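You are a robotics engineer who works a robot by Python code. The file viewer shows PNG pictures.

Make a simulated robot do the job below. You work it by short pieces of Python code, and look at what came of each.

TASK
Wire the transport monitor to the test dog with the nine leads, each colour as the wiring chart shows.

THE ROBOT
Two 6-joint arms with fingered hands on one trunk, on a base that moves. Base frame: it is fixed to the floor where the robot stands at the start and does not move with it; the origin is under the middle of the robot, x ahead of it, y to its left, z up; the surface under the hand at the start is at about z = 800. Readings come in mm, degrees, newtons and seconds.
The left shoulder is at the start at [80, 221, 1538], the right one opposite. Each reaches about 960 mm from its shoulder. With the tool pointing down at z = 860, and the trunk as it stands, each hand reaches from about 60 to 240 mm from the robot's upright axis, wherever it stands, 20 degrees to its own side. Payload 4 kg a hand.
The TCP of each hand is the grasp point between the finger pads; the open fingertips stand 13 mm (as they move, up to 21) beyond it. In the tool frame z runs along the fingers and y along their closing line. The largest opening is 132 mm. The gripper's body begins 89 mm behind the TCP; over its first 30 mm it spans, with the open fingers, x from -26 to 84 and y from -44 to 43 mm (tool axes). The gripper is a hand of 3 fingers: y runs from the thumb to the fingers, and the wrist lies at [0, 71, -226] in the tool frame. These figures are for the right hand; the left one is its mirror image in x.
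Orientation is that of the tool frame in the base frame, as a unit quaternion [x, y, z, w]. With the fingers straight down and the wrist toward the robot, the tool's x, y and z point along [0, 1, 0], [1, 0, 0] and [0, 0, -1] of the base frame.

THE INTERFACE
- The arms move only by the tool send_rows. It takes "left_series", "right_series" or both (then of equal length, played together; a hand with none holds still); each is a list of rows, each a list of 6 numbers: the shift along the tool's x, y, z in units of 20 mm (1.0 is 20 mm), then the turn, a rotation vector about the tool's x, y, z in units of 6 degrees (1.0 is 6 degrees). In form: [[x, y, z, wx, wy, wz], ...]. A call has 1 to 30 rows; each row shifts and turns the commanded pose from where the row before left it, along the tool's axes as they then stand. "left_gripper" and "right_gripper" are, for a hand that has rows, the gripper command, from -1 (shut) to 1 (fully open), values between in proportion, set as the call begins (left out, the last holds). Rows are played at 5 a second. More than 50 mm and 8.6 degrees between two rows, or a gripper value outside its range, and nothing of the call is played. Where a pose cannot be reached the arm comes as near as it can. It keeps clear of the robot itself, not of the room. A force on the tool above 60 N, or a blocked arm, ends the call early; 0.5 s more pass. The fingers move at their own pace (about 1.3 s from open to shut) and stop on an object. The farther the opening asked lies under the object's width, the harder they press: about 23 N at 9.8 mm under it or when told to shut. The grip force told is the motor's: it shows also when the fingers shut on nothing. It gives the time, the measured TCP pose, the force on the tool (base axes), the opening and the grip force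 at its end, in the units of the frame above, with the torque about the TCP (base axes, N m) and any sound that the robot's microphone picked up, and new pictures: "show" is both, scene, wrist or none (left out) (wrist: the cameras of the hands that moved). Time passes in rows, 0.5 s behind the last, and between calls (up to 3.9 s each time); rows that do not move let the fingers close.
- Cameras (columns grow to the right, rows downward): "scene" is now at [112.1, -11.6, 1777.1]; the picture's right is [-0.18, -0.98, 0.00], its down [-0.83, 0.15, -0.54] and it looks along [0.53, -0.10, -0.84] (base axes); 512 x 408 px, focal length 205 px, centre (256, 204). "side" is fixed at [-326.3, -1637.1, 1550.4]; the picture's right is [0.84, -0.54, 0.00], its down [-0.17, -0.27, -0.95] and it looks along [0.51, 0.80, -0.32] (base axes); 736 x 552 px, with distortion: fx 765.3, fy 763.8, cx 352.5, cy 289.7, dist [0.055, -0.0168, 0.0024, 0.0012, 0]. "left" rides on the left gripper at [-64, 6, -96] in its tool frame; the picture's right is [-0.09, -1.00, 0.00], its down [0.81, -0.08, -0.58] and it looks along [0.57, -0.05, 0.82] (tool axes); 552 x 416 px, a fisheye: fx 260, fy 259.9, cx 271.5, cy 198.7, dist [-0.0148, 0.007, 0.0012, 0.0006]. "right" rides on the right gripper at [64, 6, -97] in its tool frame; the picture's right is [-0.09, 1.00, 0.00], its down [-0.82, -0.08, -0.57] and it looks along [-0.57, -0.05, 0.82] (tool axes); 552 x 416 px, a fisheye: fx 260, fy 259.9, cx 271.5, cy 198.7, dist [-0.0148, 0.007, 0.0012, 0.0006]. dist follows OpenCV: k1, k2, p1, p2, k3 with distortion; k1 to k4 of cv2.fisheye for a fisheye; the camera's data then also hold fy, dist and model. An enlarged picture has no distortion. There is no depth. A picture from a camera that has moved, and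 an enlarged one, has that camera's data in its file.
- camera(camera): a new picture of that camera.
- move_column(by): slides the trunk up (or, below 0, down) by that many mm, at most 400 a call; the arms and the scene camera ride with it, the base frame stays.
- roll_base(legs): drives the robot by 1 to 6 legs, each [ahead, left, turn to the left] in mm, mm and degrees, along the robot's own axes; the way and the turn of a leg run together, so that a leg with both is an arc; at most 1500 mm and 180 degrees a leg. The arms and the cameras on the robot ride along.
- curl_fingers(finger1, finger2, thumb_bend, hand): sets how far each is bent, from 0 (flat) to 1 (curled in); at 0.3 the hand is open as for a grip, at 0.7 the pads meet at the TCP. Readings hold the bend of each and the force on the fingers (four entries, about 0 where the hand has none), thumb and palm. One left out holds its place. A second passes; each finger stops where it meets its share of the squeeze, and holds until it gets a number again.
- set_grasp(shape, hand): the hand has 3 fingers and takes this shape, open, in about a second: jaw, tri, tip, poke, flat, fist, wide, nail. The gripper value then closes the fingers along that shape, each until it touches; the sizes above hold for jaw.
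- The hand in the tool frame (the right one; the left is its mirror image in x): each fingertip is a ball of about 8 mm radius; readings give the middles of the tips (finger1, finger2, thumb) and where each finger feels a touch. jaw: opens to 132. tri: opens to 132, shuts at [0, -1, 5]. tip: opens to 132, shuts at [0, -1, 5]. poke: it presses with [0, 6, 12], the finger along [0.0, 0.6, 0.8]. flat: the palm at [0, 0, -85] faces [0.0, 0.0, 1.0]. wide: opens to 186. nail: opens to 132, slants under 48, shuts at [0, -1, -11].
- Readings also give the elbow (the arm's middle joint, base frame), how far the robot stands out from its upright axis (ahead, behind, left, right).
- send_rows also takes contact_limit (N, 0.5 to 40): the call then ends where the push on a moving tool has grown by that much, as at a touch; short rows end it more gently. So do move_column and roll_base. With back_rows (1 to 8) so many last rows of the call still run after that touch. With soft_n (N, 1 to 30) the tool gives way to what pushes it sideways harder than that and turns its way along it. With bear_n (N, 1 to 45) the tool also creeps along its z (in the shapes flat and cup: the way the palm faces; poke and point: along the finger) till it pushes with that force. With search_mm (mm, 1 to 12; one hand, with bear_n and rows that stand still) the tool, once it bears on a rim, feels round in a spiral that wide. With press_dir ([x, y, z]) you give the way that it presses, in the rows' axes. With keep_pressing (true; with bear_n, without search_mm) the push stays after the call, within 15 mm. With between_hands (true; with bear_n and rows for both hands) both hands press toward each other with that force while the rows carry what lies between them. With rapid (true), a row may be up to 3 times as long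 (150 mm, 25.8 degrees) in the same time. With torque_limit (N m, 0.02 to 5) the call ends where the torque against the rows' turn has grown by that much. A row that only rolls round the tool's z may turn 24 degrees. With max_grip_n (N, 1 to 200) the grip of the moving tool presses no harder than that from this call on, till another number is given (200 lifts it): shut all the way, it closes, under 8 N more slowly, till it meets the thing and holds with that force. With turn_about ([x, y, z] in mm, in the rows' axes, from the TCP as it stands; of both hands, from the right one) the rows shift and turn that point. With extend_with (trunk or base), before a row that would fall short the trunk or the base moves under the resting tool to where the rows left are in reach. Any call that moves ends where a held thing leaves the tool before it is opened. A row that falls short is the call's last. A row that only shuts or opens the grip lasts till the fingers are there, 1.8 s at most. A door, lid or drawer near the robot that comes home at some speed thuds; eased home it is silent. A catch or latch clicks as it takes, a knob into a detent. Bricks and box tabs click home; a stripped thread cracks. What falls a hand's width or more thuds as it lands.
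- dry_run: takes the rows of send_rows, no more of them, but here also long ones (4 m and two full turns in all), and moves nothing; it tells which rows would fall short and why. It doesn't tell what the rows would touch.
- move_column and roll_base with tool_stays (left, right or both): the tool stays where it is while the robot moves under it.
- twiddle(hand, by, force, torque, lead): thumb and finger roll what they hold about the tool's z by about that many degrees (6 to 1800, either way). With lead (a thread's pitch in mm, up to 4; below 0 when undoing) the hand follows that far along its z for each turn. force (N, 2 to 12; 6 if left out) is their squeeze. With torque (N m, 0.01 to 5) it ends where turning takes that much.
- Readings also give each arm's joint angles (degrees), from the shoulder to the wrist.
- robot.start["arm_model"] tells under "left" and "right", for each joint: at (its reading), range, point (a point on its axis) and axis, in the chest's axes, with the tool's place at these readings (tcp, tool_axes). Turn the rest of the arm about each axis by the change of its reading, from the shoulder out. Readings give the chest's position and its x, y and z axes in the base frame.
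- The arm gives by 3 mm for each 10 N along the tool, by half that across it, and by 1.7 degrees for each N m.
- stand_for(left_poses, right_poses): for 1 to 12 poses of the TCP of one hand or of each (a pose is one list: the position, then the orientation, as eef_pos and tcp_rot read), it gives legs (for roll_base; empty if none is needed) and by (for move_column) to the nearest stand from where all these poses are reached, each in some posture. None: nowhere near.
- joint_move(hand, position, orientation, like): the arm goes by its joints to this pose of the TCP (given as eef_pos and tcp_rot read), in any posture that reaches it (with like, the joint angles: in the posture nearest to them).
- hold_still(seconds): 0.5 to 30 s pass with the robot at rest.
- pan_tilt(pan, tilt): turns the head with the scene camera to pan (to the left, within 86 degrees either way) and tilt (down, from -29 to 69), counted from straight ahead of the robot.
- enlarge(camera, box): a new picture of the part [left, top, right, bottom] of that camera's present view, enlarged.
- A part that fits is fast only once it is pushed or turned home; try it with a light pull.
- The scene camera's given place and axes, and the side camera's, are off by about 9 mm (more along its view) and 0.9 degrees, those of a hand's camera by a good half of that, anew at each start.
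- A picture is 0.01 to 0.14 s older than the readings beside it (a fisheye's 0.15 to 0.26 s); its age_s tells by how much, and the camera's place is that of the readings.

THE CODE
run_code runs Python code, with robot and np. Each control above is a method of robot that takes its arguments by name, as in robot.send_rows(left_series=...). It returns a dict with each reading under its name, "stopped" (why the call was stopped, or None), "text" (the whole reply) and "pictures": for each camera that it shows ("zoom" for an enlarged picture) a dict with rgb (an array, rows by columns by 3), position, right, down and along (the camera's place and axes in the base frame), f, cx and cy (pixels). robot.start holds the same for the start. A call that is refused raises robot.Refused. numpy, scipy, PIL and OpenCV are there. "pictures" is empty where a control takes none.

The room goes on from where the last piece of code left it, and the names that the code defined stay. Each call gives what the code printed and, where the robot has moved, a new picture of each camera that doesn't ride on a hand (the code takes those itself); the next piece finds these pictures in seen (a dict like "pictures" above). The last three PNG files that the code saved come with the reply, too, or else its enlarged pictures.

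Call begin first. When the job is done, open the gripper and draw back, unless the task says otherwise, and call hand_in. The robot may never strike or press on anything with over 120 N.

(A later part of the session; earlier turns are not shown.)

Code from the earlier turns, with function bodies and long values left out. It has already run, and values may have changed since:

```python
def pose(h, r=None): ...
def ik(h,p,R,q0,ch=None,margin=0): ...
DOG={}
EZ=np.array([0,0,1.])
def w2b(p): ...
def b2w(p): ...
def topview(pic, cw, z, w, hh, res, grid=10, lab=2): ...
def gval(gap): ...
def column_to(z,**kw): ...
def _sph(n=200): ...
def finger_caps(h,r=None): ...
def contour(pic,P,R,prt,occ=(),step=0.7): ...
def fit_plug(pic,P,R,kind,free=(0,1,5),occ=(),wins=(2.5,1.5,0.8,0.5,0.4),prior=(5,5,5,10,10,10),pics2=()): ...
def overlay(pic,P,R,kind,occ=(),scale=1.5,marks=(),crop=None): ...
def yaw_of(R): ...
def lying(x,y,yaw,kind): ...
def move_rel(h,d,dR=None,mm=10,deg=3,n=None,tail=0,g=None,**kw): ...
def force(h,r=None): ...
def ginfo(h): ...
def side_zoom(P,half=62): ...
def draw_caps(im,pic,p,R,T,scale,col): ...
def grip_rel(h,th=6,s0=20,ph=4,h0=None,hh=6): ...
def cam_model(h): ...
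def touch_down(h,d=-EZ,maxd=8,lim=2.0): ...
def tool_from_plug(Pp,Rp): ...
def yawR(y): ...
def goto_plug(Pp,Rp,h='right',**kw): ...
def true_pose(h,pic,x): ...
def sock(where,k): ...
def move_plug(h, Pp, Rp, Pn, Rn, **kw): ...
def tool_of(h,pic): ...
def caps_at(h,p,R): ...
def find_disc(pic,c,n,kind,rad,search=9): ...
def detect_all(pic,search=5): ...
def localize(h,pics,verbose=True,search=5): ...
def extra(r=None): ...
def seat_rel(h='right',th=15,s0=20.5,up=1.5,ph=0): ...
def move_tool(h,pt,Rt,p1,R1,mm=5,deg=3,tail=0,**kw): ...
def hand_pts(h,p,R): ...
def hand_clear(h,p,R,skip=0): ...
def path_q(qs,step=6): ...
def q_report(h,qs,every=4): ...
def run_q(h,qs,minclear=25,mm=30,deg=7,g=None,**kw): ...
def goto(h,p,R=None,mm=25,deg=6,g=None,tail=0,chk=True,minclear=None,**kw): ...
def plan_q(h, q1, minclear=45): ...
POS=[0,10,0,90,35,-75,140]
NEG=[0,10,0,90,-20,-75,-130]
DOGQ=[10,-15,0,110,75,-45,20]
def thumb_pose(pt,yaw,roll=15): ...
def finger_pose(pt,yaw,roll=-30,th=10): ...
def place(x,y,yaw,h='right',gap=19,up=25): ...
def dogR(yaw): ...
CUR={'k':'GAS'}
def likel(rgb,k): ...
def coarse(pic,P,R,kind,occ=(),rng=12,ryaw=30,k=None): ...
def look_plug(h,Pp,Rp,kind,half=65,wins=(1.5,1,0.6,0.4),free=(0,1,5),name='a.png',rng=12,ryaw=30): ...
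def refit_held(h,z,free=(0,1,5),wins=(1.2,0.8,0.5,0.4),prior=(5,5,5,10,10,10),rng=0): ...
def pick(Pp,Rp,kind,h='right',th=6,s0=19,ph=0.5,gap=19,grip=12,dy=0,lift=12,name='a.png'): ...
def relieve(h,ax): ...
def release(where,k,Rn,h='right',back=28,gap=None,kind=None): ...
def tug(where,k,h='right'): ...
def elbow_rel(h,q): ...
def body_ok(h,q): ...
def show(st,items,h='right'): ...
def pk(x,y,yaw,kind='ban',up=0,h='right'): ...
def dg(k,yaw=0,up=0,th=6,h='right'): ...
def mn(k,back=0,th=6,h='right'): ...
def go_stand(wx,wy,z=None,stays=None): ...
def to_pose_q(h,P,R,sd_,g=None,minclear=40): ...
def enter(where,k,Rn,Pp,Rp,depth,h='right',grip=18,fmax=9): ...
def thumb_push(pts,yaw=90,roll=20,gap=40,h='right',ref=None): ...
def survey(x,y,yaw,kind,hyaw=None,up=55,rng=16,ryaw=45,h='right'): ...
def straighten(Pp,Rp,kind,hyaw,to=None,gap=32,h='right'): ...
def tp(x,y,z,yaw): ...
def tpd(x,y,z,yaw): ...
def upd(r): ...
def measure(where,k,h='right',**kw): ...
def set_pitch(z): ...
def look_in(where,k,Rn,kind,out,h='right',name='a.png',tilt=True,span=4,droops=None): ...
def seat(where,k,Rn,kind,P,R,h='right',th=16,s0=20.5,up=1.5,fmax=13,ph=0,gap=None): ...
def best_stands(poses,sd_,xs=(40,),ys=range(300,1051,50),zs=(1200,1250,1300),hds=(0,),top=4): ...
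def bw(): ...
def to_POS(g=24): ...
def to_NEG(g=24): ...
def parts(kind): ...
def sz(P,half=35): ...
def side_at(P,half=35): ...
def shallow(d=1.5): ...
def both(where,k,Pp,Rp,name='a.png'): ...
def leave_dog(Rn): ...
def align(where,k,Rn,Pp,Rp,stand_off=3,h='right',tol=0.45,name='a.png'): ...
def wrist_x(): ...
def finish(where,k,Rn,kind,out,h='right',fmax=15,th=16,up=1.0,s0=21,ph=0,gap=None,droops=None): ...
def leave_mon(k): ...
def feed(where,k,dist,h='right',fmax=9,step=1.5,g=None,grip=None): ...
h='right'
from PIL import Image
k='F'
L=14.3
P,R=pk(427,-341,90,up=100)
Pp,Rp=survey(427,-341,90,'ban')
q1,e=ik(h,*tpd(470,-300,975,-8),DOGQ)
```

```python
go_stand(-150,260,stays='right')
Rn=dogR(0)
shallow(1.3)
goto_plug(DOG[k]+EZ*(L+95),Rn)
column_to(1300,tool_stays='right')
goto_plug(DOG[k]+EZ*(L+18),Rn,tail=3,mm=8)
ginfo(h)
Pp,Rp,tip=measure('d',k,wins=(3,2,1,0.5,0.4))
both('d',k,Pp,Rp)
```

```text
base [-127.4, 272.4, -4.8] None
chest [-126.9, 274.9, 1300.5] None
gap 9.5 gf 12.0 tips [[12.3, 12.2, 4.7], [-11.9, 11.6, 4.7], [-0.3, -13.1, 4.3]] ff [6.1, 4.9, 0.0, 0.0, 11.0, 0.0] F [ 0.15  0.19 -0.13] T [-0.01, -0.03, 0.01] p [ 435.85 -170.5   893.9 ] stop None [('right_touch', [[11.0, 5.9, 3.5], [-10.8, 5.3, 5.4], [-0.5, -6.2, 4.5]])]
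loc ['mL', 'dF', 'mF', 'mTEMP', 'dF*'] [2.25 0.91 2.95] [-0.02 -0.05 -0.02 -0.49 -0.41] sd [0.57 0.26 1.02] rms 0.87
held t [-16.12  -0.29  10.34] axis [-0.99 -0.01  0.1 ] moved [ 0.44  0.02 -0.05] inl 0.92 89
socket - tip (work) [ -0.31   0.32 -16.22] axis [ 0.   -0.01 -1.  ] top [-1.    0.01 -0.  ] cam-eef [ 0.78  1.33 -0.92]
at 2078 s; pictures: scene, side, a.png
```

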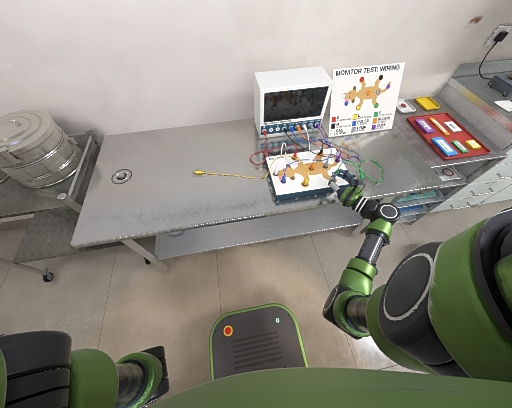

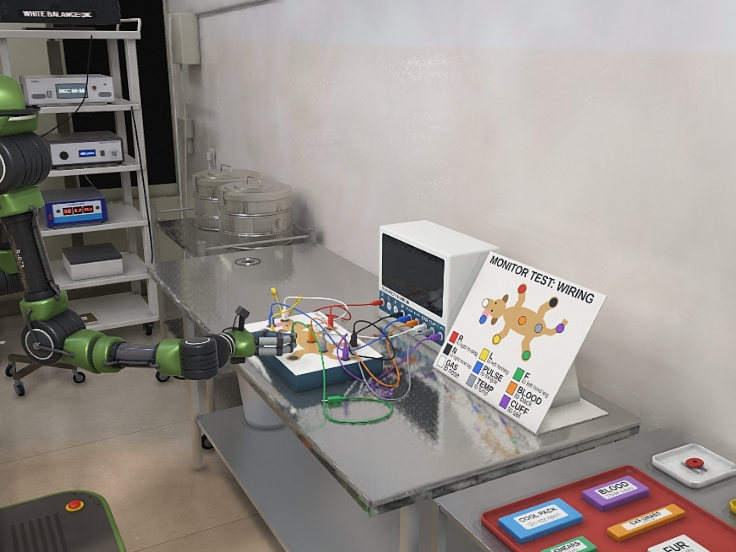

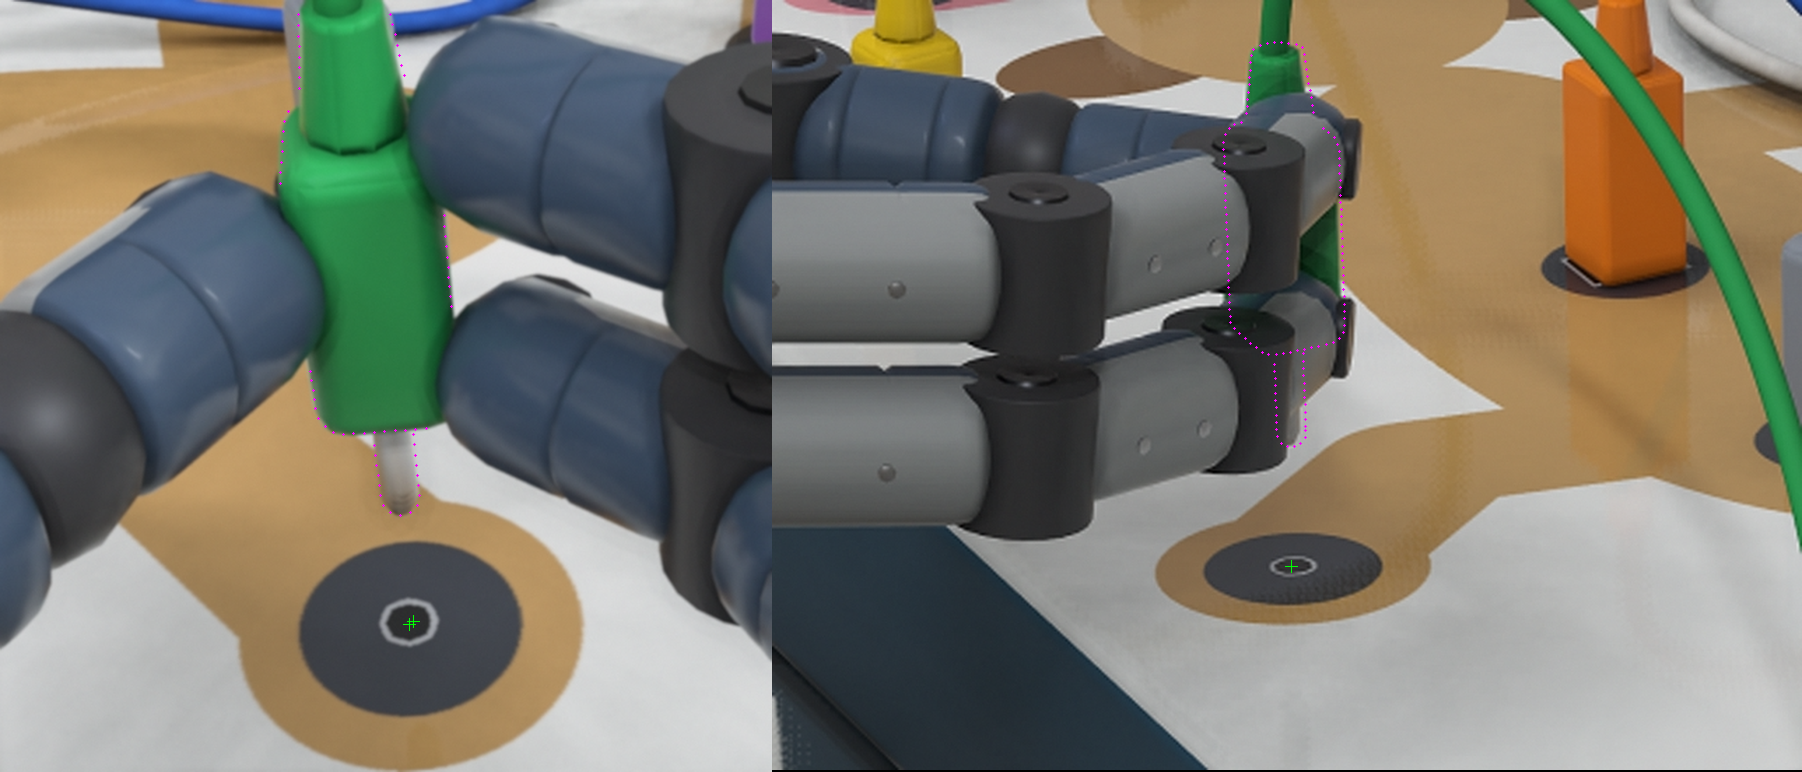

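```python
res=enter('d',k,Rn,Pp,Rp,depth=7.5,grip=16,fmax=7)
```

```text
loc ['mL', 'dF', 'mF', 'dF*'] [2.38 0.44 1.07] [-0.01 -0.01 -0.01 -0.5  -0.48] sd [0.65 0.27 0.92] rms 0.67
held t [-16.19  -0.27  10.35] axis [-0.99 -0.01  0.1 ] moved [-0.07  0.02  0.01] inl 0.93 89
socket - tip (work) [-0.47 -0.38 -3.1 ] axis [ 0. -0. -1.] top [-1. -0. -0.] cam-eef [ 0.45 -0.16  0.06]
loc ['mL', 'dF*'] [1.36 1.14 0.89] [ 0.01 -0.03 -0.02 -0.2  -0.01] sd [0.78 0.29 0.93] rms 0.51
held t [-16.28  -0.25  10.36] axis [-0.99 -0.01  0.1 ] moved [-0.09  0.02  0.01] inl 0.94 89
socket - tip (work) [ 0.38  0.54 -0.11] axis [-0.01 -0.01 -1.  ] top [-1.    0.    0.01] cam-eef [ 0.44  0.98 -1.86]
loc ['mL', 'dF', 'mF', 'mTEMP', 'dF*'] [1.14 0.71 1.66] [ 0.02 -0.01 -0.11 -0.59 -0.47] sd [0.58 0.24 0.86] rms 0.7
held t [-16.17  -0.28  10.34] axis [-0.99 -0.01  0.1 ] moved [ 0.11 -0.03 -0.01] inl 1.0 88
socket - tip (work) [-0.27 -0.06 -3.17] axis [ 0.  0. -1.] top [-1. -0. -0.] cam-eef [ 0.77  1.14 -0.9 ]
feed (mm, axial N, side N) [(1.5, -0.5, 0.4), (3.0, -0.1, 0.3), (4.5, 0.4, 0.1), (6.0, 0.4, 0.2), (6.7, 0.5, 0.7)]
loc ['dF*'] [1.85 0.48 1.82] [ 0.01 -0.05  0.01  0.    0.  ] sd [1.21 0.31 1.23] rms 0.71
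held t [-15.87  -0.36  10.31] axis [-0.99 -0.01  0.1 ] moved [ 0.3  -0.07 -0.03] inl 0.92 88
socket - tip (work) [0.02 0.09 2.37] axis [ 0.  0. -1.] top [-1.   -0.01 -0.  ] cam-eef [-0.01 -0.49  0.16]
feed (mm, axial N, side N) [(1.5, 1.3, 0.7), (3.0, 2.9, 1.1), (4.5, 2.9, 0.9), (6.0, 2.6, 0.7), (7.1, 3.3, 0.6)]
gap 9.6 gf 16.2 tips [[12.3, 11.8, 4.2], [-12.8, 10.7, 5.0], [-0.3, -13.1, 4.3]] ff [8.2, 6.6, 0.0, 0.1, 15.4, 0.0] F [0.35 0.45 3.3 ] T [0.01, -0.08, 0.0] p [ 436.93 -169.1   867.7 ] stop None [('right_touch', [[10.9, 6.4, 4.1], [-10.5, 5.9, 3.3], [-0.3, -6.8, 4.0]])]
loc ['dF*'] [2.42 1.39 2.72] [ 0.02 -0.07  0.02  0.    0.  ] sd [1.57 0.3  1.52] rms 1.05
held t [-15.58  -0.65  10.28] axis [-0.99 -0.02  0.15] moved [ 0.29 -0.29 -0.03] inl 0.89 85
socket - tip (work) [-0.3   0.09  7.11] axis [ 0.05  0.02 -1.  ] top [-1.   -0.   -0.05] cam-eef [-0.99 -1.02  1.4 ]
at 2092 s; pictures: scene, side, a.png
```

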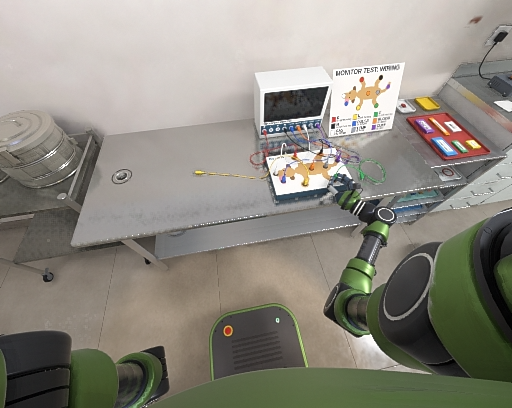

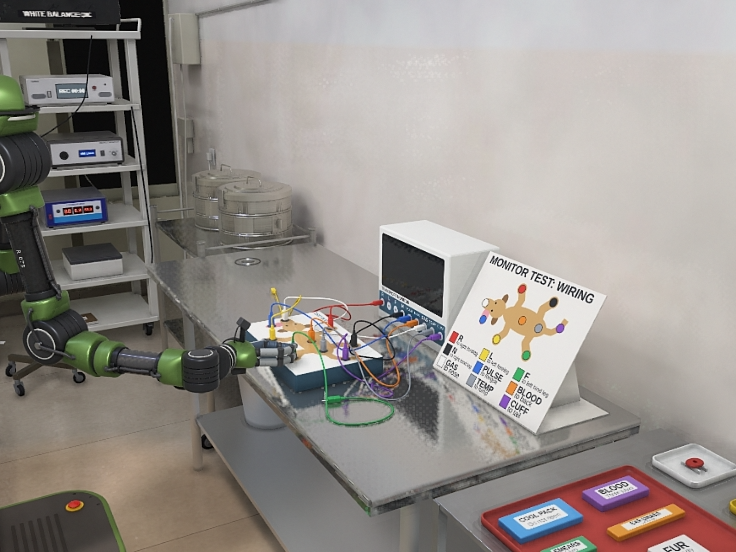

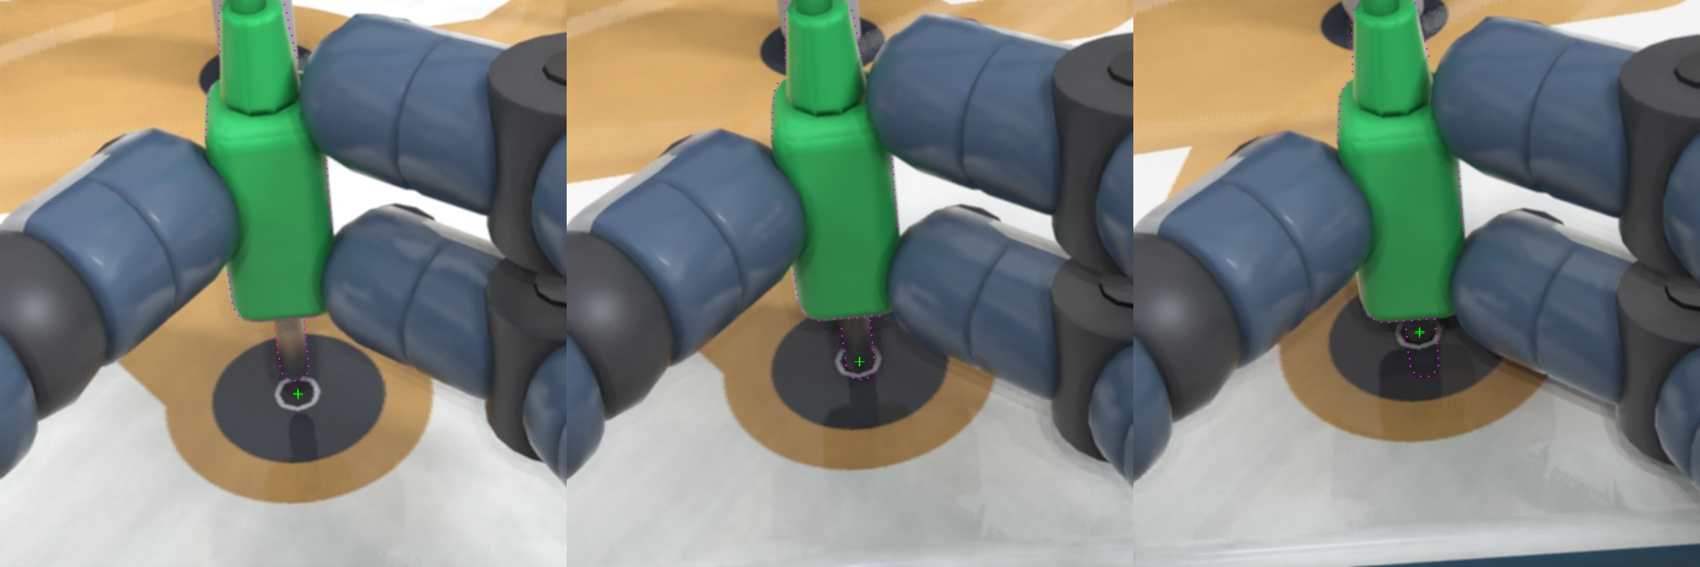

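```python
out=finish('d',k,Rn,'ban',out=L-7.3,fmax=22)
print(out)
```

```text
loc ['mL', 'mBLOOD', 'dF*', 'dTEMP*'] [1.37 1.48 1.42] [ 0.03 -0.   -0.03 -0.32 -0.25] sd [0.45 0.28 0.64] rms 0.64
[(0, 0.88, 6.9)]
stands off 6.94 side 0.23 roll 1 droop 0 yaw -0.8 inl 0.88
loc ['mL', 'mF', 'dF*', 'dTEMP*'] [1.99 0.65 0.67] [-0.01  0.01 -0.06 -0.24 -0.26] sd [0.26 0.28 0.56] rms 0.53
gap 19.0 gf 0.1 tips [[11.9, 17.1, 5.1], [-13.0, 17.2, 4.8], [0.4, -17.8, 4.4]] ff [0.0, 0.0, 0.0, 0.0, 0.1, 0.1] F [ 0.06 -0.1   0.01] T [-0.02, 0.02, 0.02] p [ 439.84 -169.04  874.  ] stop None []
gap 9.4 gf 20.1 tips [[11.4, 10.8, 3.8], [-10.6, 11.7, 5.0], [0.5, -9.1, 3.5]] ff [8.6, 9.8, 0.0, 0.0, 17.2, 0.1] F [-0.01 -0.93 -0.09] T [-0.02, -0.01, 0.01] p [ 439.98 -169.53  874.  ] stop None [('right_touch', [[9.0, 6.8, 4.5], [-10.5, 8.3, 4.8], [-0.5, -3.9, 2.7]])]
NOTE ['heard: snap']
feed (mm, axial N, side N) [(1.5, 2.0, 2.2), (3.0, 4.1, 2.5), (4.5, 5.6, 2.0), (6.0, 7.0, 1.4), (7.5, 8.9, 2.3), (9.0, 10.6, 2.0), (10.5, 7.7, 1.1), 'snap', (12.0, 9.1, 1.7), (13.5, 11.1, 2.1), (15.0, 13.5, 1.1), (16.5, 17.1, 1.8)]
gap 9.4 gf 19.5 tips [[11.0, 10.1, 3.2], [-12.6, 12.2, 4.4], [-0.1, -10.8, 2.8]] ff [13.4, 10.7, 0.0, 0.0, 18.4, 0.0] F [ 0.45 -1.76 17.08] T [-0.09, -0.06, -0.02] p [ 440.43 -168.89  866.7 ] stop None [('right_touch', [[7.6, 6.9, 5.2], [-10.9, 7.1, 4.9], [-0.7, -4.5, 3.3]])]
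loc ['mL', 'mF', 'dF*', 'dTEMP*'] [3.05 0.59 2.63] [-0.   -0.06 -0.14 -0.29 -0.1 ] sd [0.32 0.29 0.65] rms 0.93
[(0, 0.78, 0.3)]
stands off 0.28 side 0.07 roll 2 droop 0 yaw 0.2 inl 0.78
sounds [(2113.9, ['heard: snap'])]
0.28127521643330056
at 2126 s; pictures: scene, side, a.png
```

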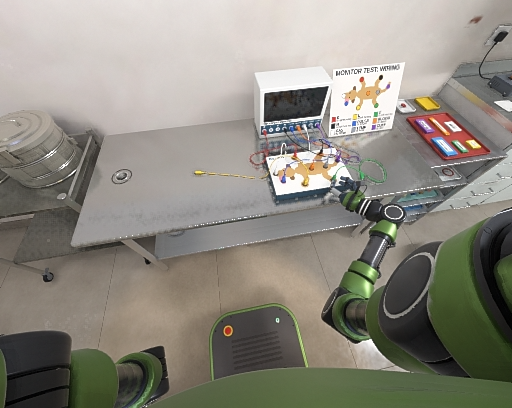

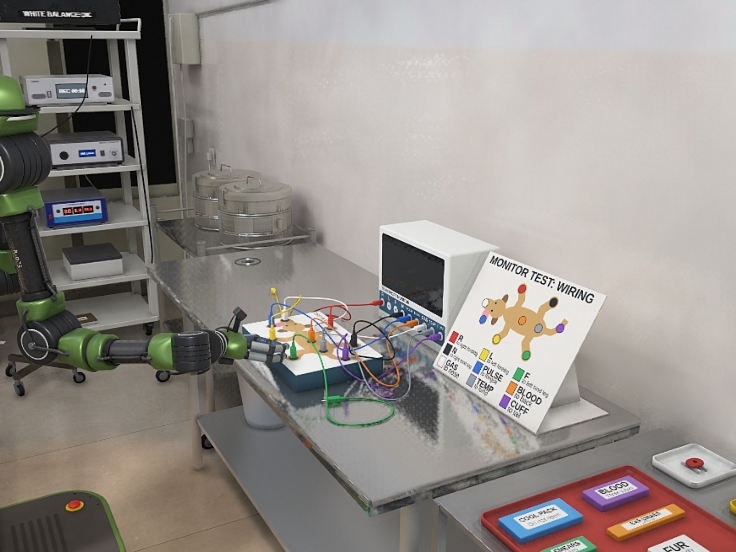

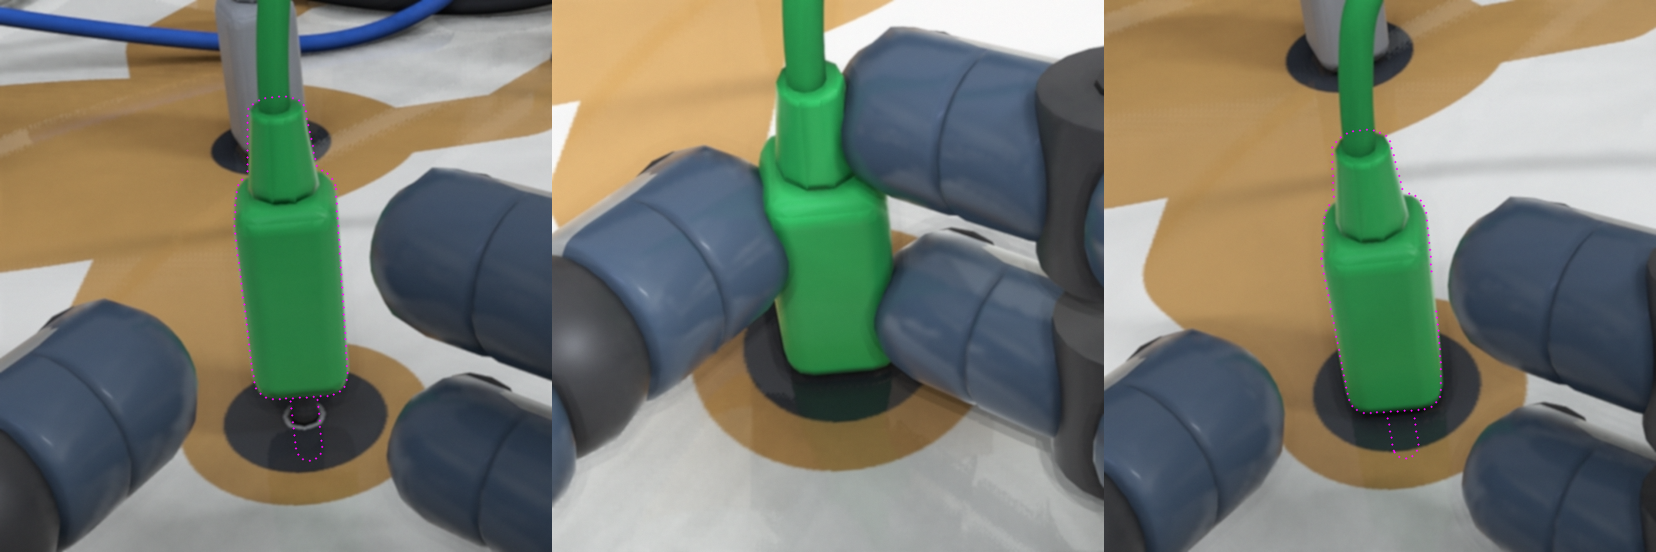

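```python
move_rel(h,Rn[:,2]*12+EZ*10,mm=8); move_rel(h,EZ*135,mm=15,tail=1)
ginfo(h)
column_to(1350)
z=side_at(w2b([490,-350,820]),70)
tv=topview(z,(490,-380),806,240,260,4); print(type(tv))
tv.save('a.png')
Image.fromarray(z['rgb']).save('b.png')
```

```text
gap 18.0 gf 0.1 tips [[11.6, 16.6, 5.1], [-11.5, 16.1, 4.6], [-0.2, -17.6, 3.9]] ff [0.0, 0.0, 0.0, 0.1, 0.0, 0.0] F [-0.34 -0.73  1.  ] T [-0.01, 0.02, -0.02] p [ 399.69 -167.96 1021.  ] stop None []
chest [-127.4, 274.5, 1348.9] None
<class 'PIL.Image.Image'>
at 2131 s; pictures: scene, side, a.png, b.png
```

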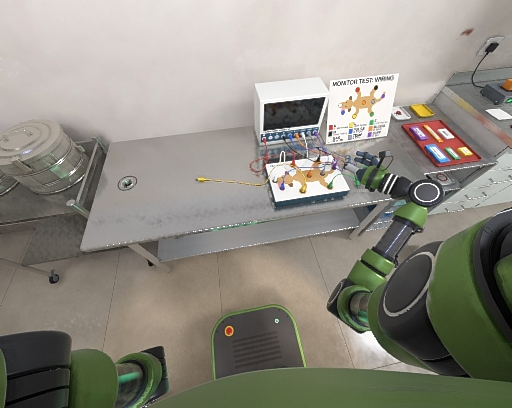

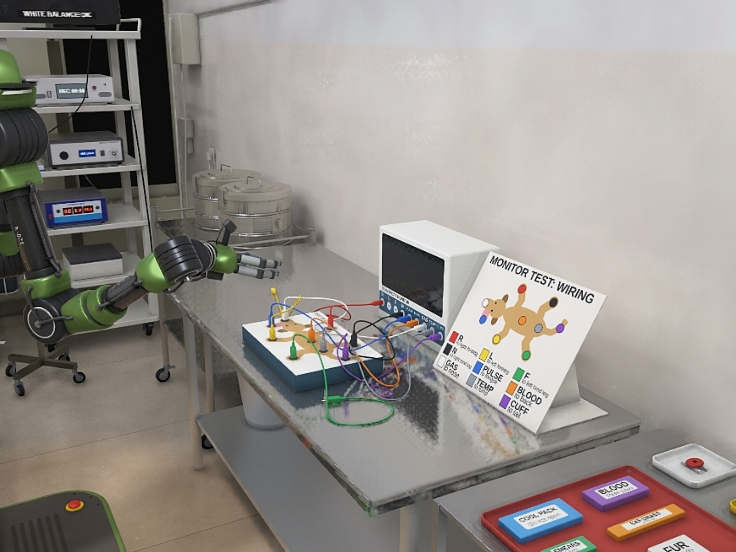

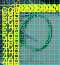

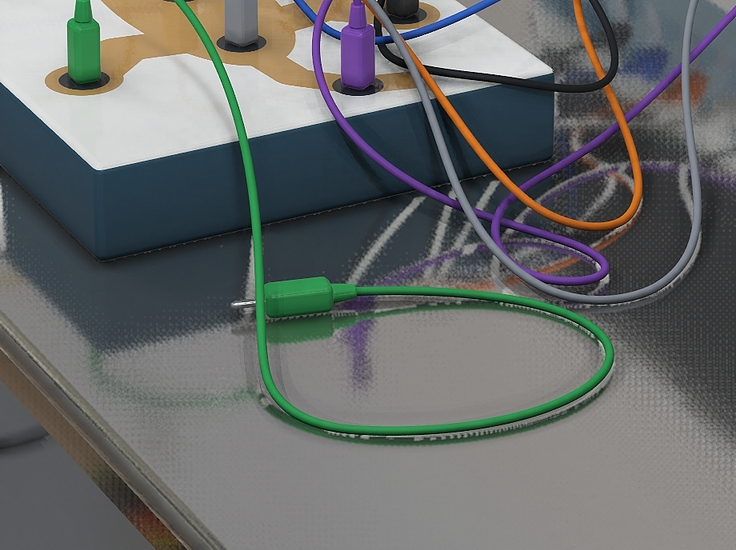

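```python
tv=topview(z,(490,-380),806,240,260,0.3); tv.save('a.png')
for yw in (160,140,120):
    print('yaw',yw)
    best_stands([pk(460,-330,yw),pk(460,-330,yw,up=55)],POS,xs=(-100,-50,0,50),ys=range(-300,251,100),zs=(1300,1400),top=2)
    best_stands([pk(460,-330,yw),pk(460,-330,yw,up=55)],NEG,xs=(0,60,120),ys=range(-600,-399,100),zs=(1300,1400),hds=(0,15,30),top=2)
```

```text
yaw 160
    (32, 199, -100, -300, 1400, 0, array([-13.,  21.,  72.,  37., -76., 121.]))
    (30, 199, -50, -300, 1400, 0, array([-14.,  13.,  83.,  36., -78., 124.]))
    none
yaw 140
    (34, 199, -100, -200, 1400, 0, array([ -1.,  14.,  81.,  33., -73., 130.]))
    (32, 197, -50, -200, 1400, 0, array([ -2.,   6.,  92.,  33., -75., 132.]))
    (11, 162, 120, -600, 1400, 30, array([ -37.,   -1.,  100.,   -7.,  -60., -160.]))
    (9, 65, 120, -600, 1300, 30, array([ -37.,    2.,  114.,   -6.,  -76., -162.]))
yaw 120
    (33, 196, -100, 0, 1400, 0, array([ 22.,  15.,  80.,  35., -75., 127.]))
    (30, 193, -100, 100, 1400, 0, array([ 32.,  23.,  68.,  38., -78., 116.]))
    (35, 163, 120, -600, 1400, 30, array([ -41.,   -1.,  100.,  -23.,  -66., -134.]))
    (31, 176, 120, -600, 1400, 15, array([ -52.,    7.,   90.,  -21.,  -63., -137.]))
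at 2131 s; pictures: a.png
```

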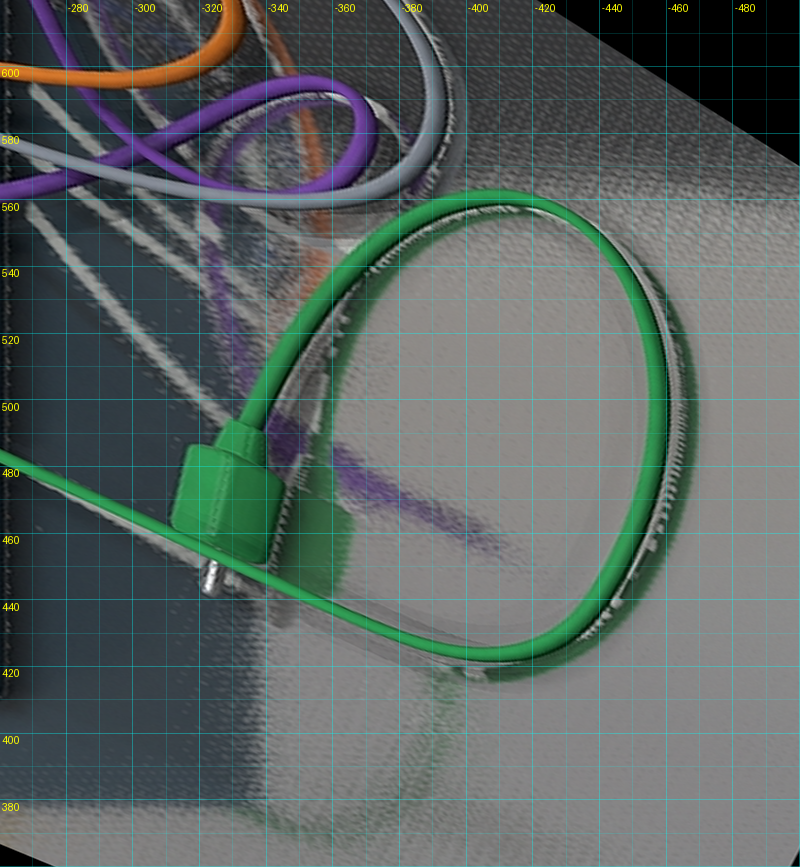

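```python
for st in [(-50,-300,1400),(-50,-200,1400),(-50,-100,1400),(-50,0,1400),(0,0,1400)]:
    show(st,[('pick',pk(456,-326,168),POS),('up',pk(456,-326,168,up=55),POS),('mid',pk(560,-400,125,up=30),POS),('p100',pk(600,-470,100),POS),('p80',pk(600,-480,80),POS)])
best_stands([pk(600,-480,85),pk(600,-480,85,up=55)],NEG,xs=(0,50,100),ys=range(-600,-399,50),zs=(1300,1400),top=3)
best_stands([pk(600,-480,70),pk(600,-480,70,up=55)],NEG,xs=(0,50,100),ys=range(-600,-399,50),zs=(1300,1400),top=3)
```

```text
stand (-50, -300, 1400)
    pick [-15.  14.  81.  38. -82. 118.] err 0.0 margin 33 arm 199 body 188
    up [-15.  14.  90.  37. -89. 124.] err 0.0 margin 26 arm 228 body 191
    mid [ -5.  19.  79.  25. -67. 149.] err 0.2 margin 23 arm 218 body 223
    p100 [  0.  21.  72.  14. -55. 168.] err 0.0 margin 4 arm 199 body 234
    p80 [  4.  18.  74.  16. -51. 172.] err 49.0 margin 0 arm 186 body 215
stand (-50, -200, 1400)
    pick [ -3.  11.  85.  39. -90. 109.] err 0.0 margin 25 arm 199 body 177
    up [ -3.  12.  93.  40. -97. 115.] err 0.0 margin 18 arm 227 body 181
    mid [  6.  19.  79.  30. -72. 138.] err 0.2 margin 34 arm 218 body 223
    p100 [ 11.  23.  69.  21. -57. 155.] err 0.0 margin 17 arm 199 body 241
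    p80 [ 12.  20.  73.  13. -53. 172.] err 18.4 margin 0 arm 195 body 223
stand (-50, -100, 1400)
    pick [ 10.  12.  83.  40. -98.  99.] err 0.2 margin 17 arm 196 body 182
    up [  10.   13.   92.   41. -105.  105.] err 0.0 margin 10 arm 227 body 186
    mid [ 17.  23.  74.  34. -76. 128.] err 0.0 margin 39 arm 222 body 236
    p100 [ 22.  28.  61.  28. -59. 142.] err 0.2 margin 30 arm 199 body 260
    p80 [ 21.  24.  66.  14. -53. 167.] err 0.0 margin 5 arm 199 body 242
stand (-50, 0, 1400)
    pick [  22.   17.   77.   39. -104.   89.] err 0.0 margin 11 arm 190 body 201
    up [  22.   17.   86.   41. -111.   95.] err 0.0 margin 4 arm 215 body 203
    mid [ 27.  29.  63.  37. -79. 118.] err 0.0 margin 36 arm 229 body 259
    p100 [ 31.  38.  43.  34. -57. 129.] err 0.1 margin 18 arm 199 body 291
    p80 [ 30.  33.  52.  22. -51. 153.] err 0.0 margin 19 arm 199 body 270
stand (0, 0, 1400)
    pick [  24.    9.   87.   39. -108.   89.] err 0.0 margin 7 arm 181 body 156
    up [  24.   10.   96.   42. -114.   95.] err 0.0 margin 1 arm 205 body 161
    mid [ 29.  21.  76.  38. -84. 118.] err 0.1 margin 31 arm 206 body 215
    p100 [ 33.  28.  60.  33. -65. 131.] err 0.0 margin 35 arm 199 body 242
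    p80 [ 33.  24.  66.  22. -57. 153.] err 0.0 margin 19 arm 199 body 224
    (41, 186, 100, -600, 1400, 0, array([ -41.,   13.,   83.,  -26.,  -65., -127.]))
    (38, 199, 50, -600, 1400, 0, array([ -37.,   19.,   74.,  -25.,  -61., -130.]))
    (37, 199, 0, -600, 1400, 0, array([ -34.,   27.,   63.,  -24.,  -56., -131.]))
    (43, 199, 0, -550, 1400, 0, array([ -32.,   22.,   69.,  -30.,  -64., -119.]))
    (42, 199, 0, -500, 1400, 0, array([ -27.,   18.,   75.,  -27.,  -64., -125.]))
    (39, 189, 50, -500, 1400, 0, array([ -30.,   11.,   85.,  -28.,  -68., -124.]))
at 2131 s; pictures: none, as the robot has not moved
```

```python
column_to(1400)
go_stand(-50,-150)
q1,e=ik(h,*pk(456,-326,150,up=220),POS); print(q1,e)
run_q(h,[q1],mm=20,deg=6)
P,R=pk(456,-326,166,up=100); goto(h,P,R,g=gval(24))
Pp,Rp=survey(456,-326,166,'ban')
```

```text
chest [-128.9, 275.0, 1399.8] None
base [-63.5, -149.4, -4.9] None
[   4.39   18.67    0.    113.55   40.8  -111.49  140.63] 0.1063871464746854
q [   4.2   18.5    0.   113.8   40.7 -111.5  140.8] min clear 187
plug [ 454.46 -326.65  806.  ] yaw 167.0 score 0.74 inl 0.92 167 cam-eef [-0.87  0.14 -0.83]
at 2143 s; pictures: scene, side, a.png
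```

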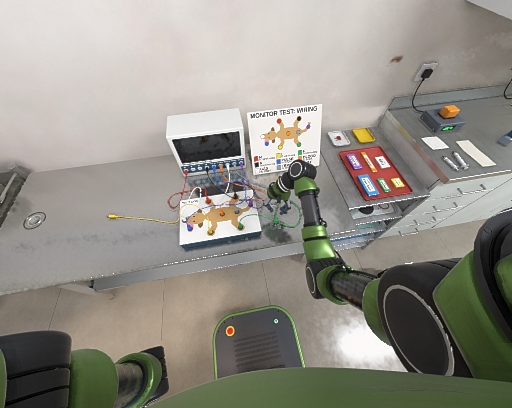

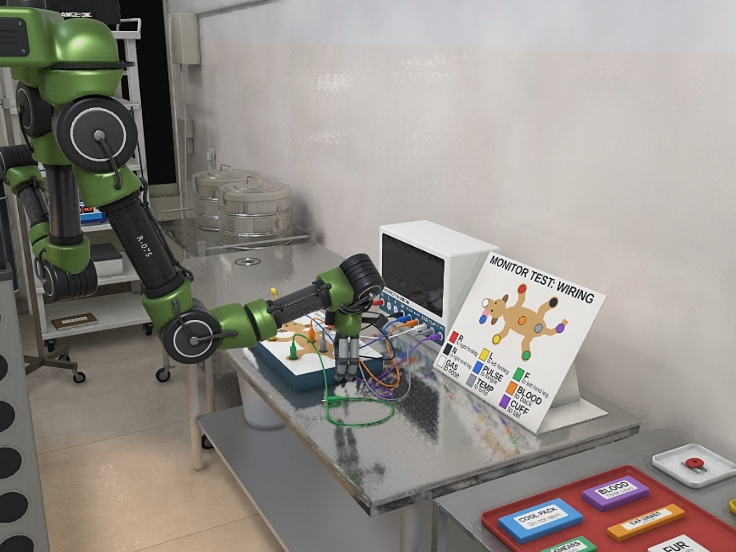

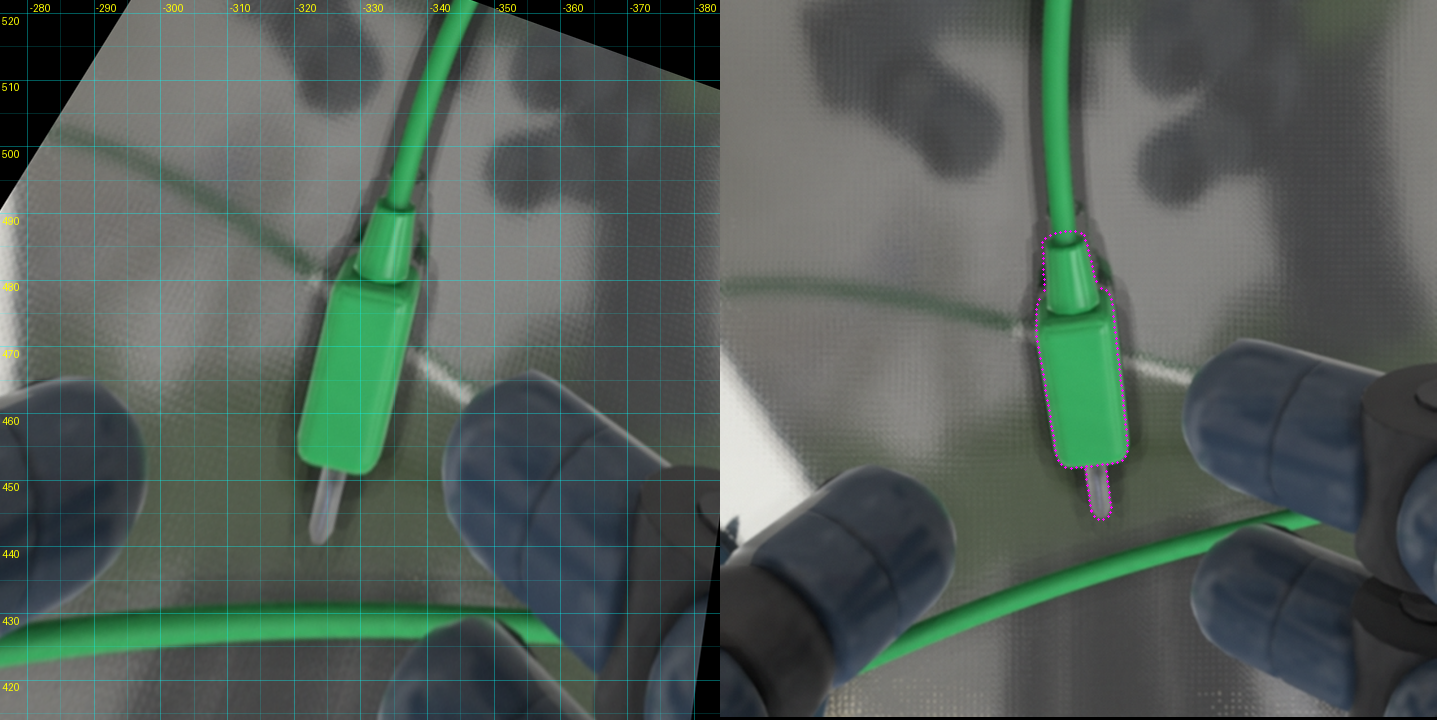

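```python
r=pick(Pp,Rp,'ban',s0=17.5)
```

```text
plug [ 455.04 -326.96  806.  ] yaw 167.0 score 0.74 inl 0.77 166 cam-eef [-1.49 -0.13  0.35]
gap 19.6 gf 0.1 tips [[12.1, 17.3, 5.6], [-11.3, 16.9, 5.2], [-0.1, -18.7, 4.6]] ff [0.0, 0.0, 0.0, 0.0, 0.4, 0.0] F [-0.24 -0.82  1.7 ] T [-0.02, -0.03, 0.01] p [ 473.41 -330.12  815.1 ] stop None []
gap 9.3 gf 11.9 tips [[11.8, 13.1, 5.2], [-11.7, 12.2, 4.7], [-0.3, -12.0, 3.3]] ff [6.9, 5.9, 0.1, 0.1, 11.6, 0.0] F [-0.17 -0.4   1.03] T [0.0, -0.01, -0.01] p [ 473.23 -330.33  815.4 ] stop None [('right_touch', [[11.4, 8.1, 5.6], [-10.7, 5.5, 4.9], [-0.9, -5.8, 3.2]])]
held t [-17.21  -0.97  11.65] axis [-0.99 -0.07  0.1 ] moved [-0.39 -1.22  0.03] inl 0.78 100
gap 9.0 gf 12.0 tips [[11.8, 13.1, 5.2], [-11.7, 12.2, 4.7], [-0.3, -12.0, 3.3]] ff [5.5, 5.9, 0.0, 0.1, 11.3, 0.0] F [ 0.14 -0.4   0.13] T [0.0, 0.02, 0.04] p [ 474.36 -330.63  827.9 ] stop None [('right_touch', [[9.9, 8.1, 5.2], [-11.4, 6.1, 4.7], [-0.8, -5.5, 3.9]])]
held t [-17.53  -1.15  11.68] axis [-0.99 -0.07  0.1 ] moved [-0.32 -0.18  0.03] inl 0.74 101
at 2151 s; pictures: scene, side, a.png
```

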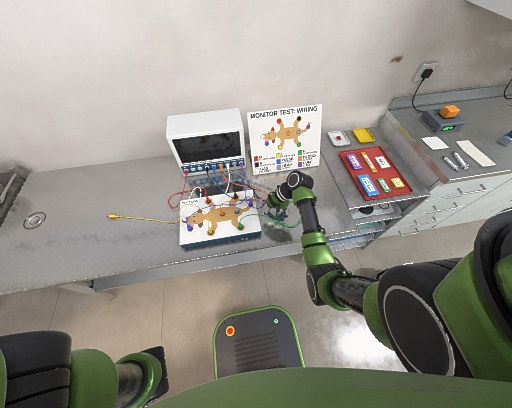

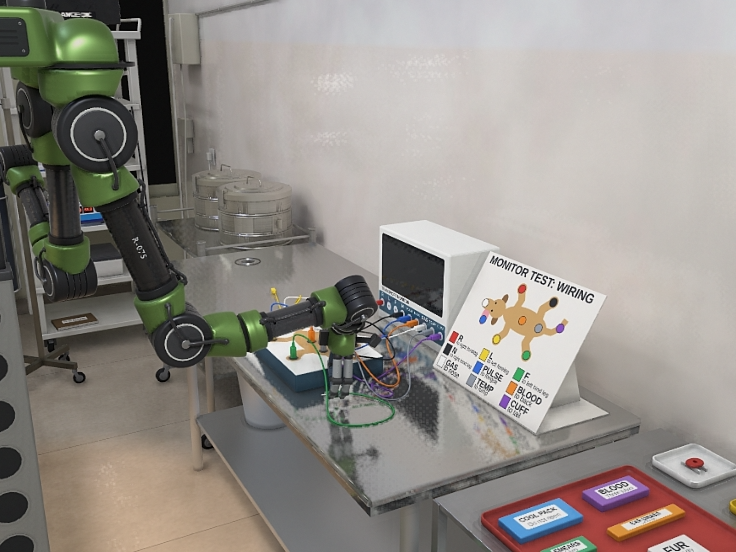

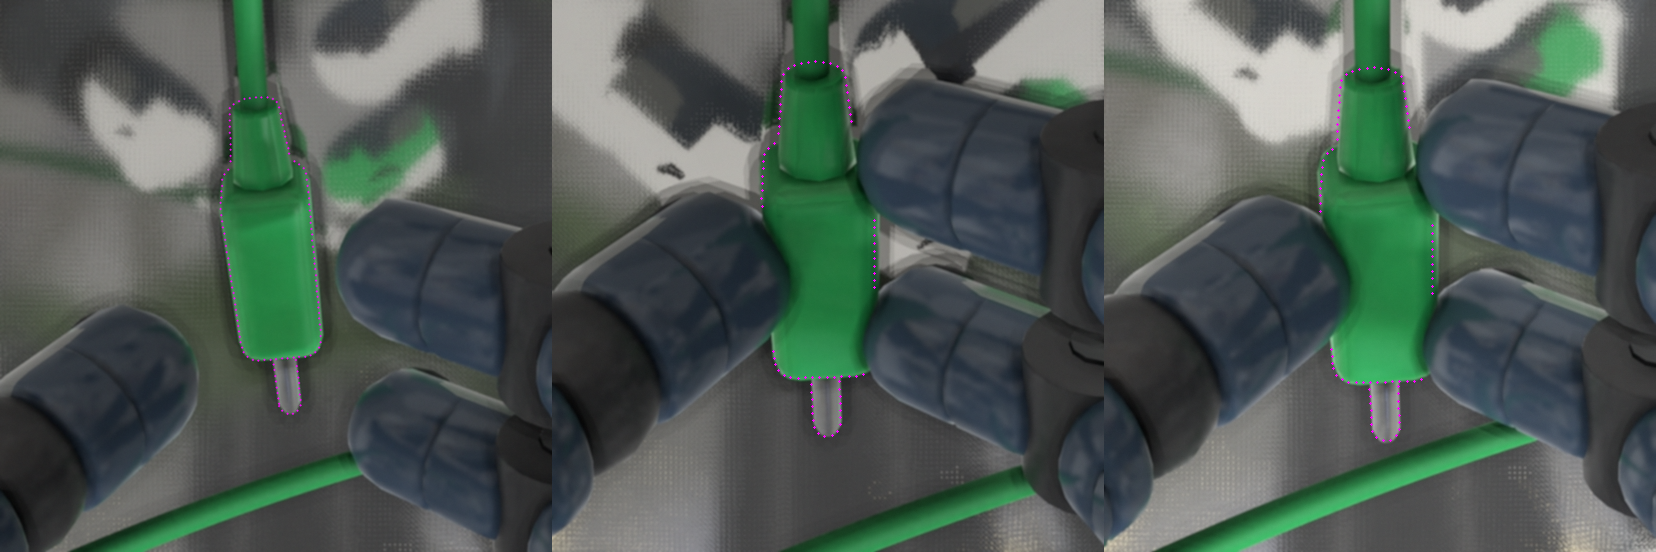

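```python
show((-50,-150,1400),[('p',pk(610,-465,92),POS)])
goto_plug(w2b([490,-345,835]), yawR(160))
goto_plug(w2b([550,-410,850]), yawR(130))
goto_plug(w2b([610,-465,835]), yawR(92))
ginfo(h)
place(610,-465,92)
Pp,Rp=survey(610,-465,92,'ban')
```

```text
stand (-50, -150, 1400)
    p [ 15.  25.  66.  19. -55. 159.] err 0.1 margin 13 arm 199 body 249
gap 9.9 gf 11.6 tips [[11.8, 11.8, 4.4], [-12.4, 11.1, 5.5], [-0.4, -13.1, 3.1]] ff [6.1, 5.9, 0.0, 0.0, 12.0, 0.0] F [0.32 0.93 0.1 ] T [0.02, -0.02, 0.01] p [ 611.6  -483.48  843.9 ] stop None [('right_touch', [[10.5, 6.4, 3.7], [-10.9, 6.0, 4.4], [0.3, -6.3, 4.9]])]
plug [ 627.27 -466.61  806.  ] yaw 46.4 score 0.46 inl 0.68 164 cam-eef [-0.81  0.48  0.21]
at 2163 s; pictures: scene, side, a.png
```

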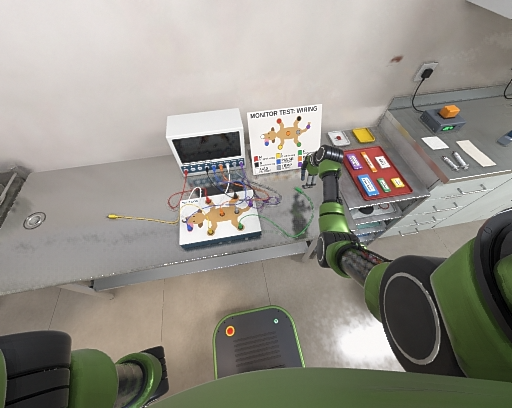

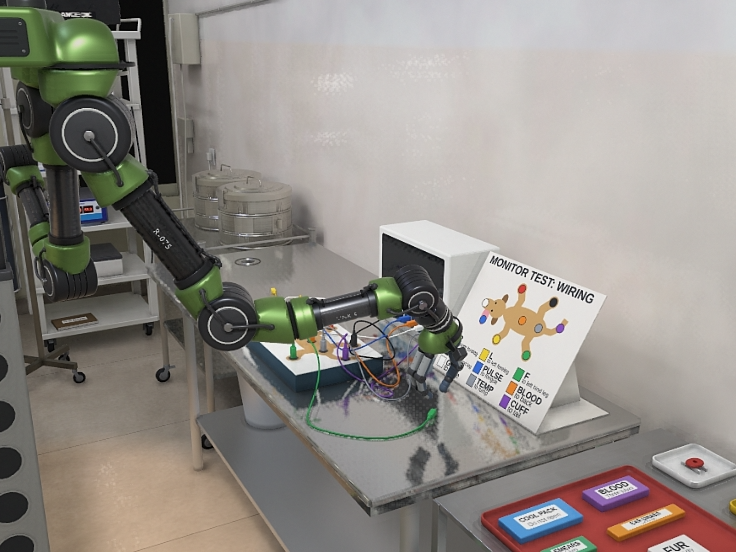

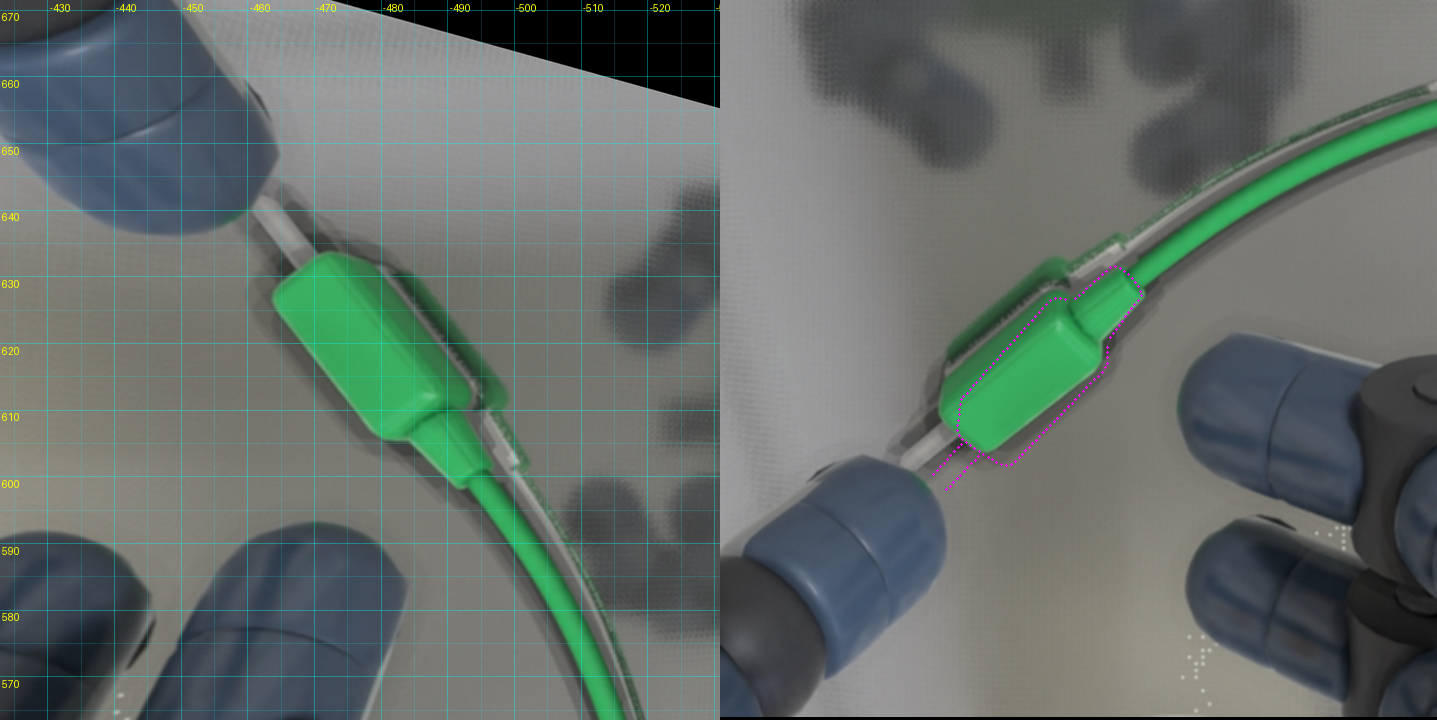

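```python
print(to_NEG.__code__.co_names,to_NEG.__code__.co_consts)
P,R=pk(520,-450,110,up=220); goto(h,P,R,g=gval(24))
ginfo(h)
go_stand(-10,230)
column_to(1360)
to_NEG()
print(b2w(pose(h)[0]))
best_stands([pk(629,-468,40),pk(629,-468,40,up=55)],NEG,xs=(0,40,80),ys=range(-450,-99,50),zs=(1350,1400),top=4)
```

```text
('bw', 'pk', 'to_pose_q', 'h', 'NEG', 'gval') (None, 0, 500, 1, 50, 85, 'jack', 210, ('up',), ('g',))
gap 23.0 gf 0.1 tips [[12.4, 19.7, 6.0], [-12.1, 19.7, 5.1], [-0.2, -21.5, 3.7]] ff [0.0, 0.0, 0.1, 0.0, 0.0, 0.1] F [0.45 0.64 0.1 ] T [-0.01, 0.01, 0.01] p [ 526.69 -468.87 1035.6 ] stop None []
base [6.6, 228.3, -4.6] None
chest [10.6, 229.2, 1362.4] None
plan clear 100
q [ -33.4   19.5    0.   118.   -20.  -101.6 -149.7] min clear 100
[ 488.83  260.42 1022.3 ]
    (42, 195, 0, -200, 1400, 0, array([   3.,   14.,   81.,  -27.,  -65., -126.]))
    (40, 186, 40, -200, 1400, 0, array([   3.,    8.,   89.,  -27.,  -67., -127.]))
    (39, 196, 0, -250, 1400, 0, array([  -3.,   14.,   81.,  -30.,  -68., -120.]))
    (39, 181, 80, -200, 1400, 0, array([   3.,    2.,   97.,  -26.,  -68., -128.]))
at 2187 s; pictures: scene, side
```

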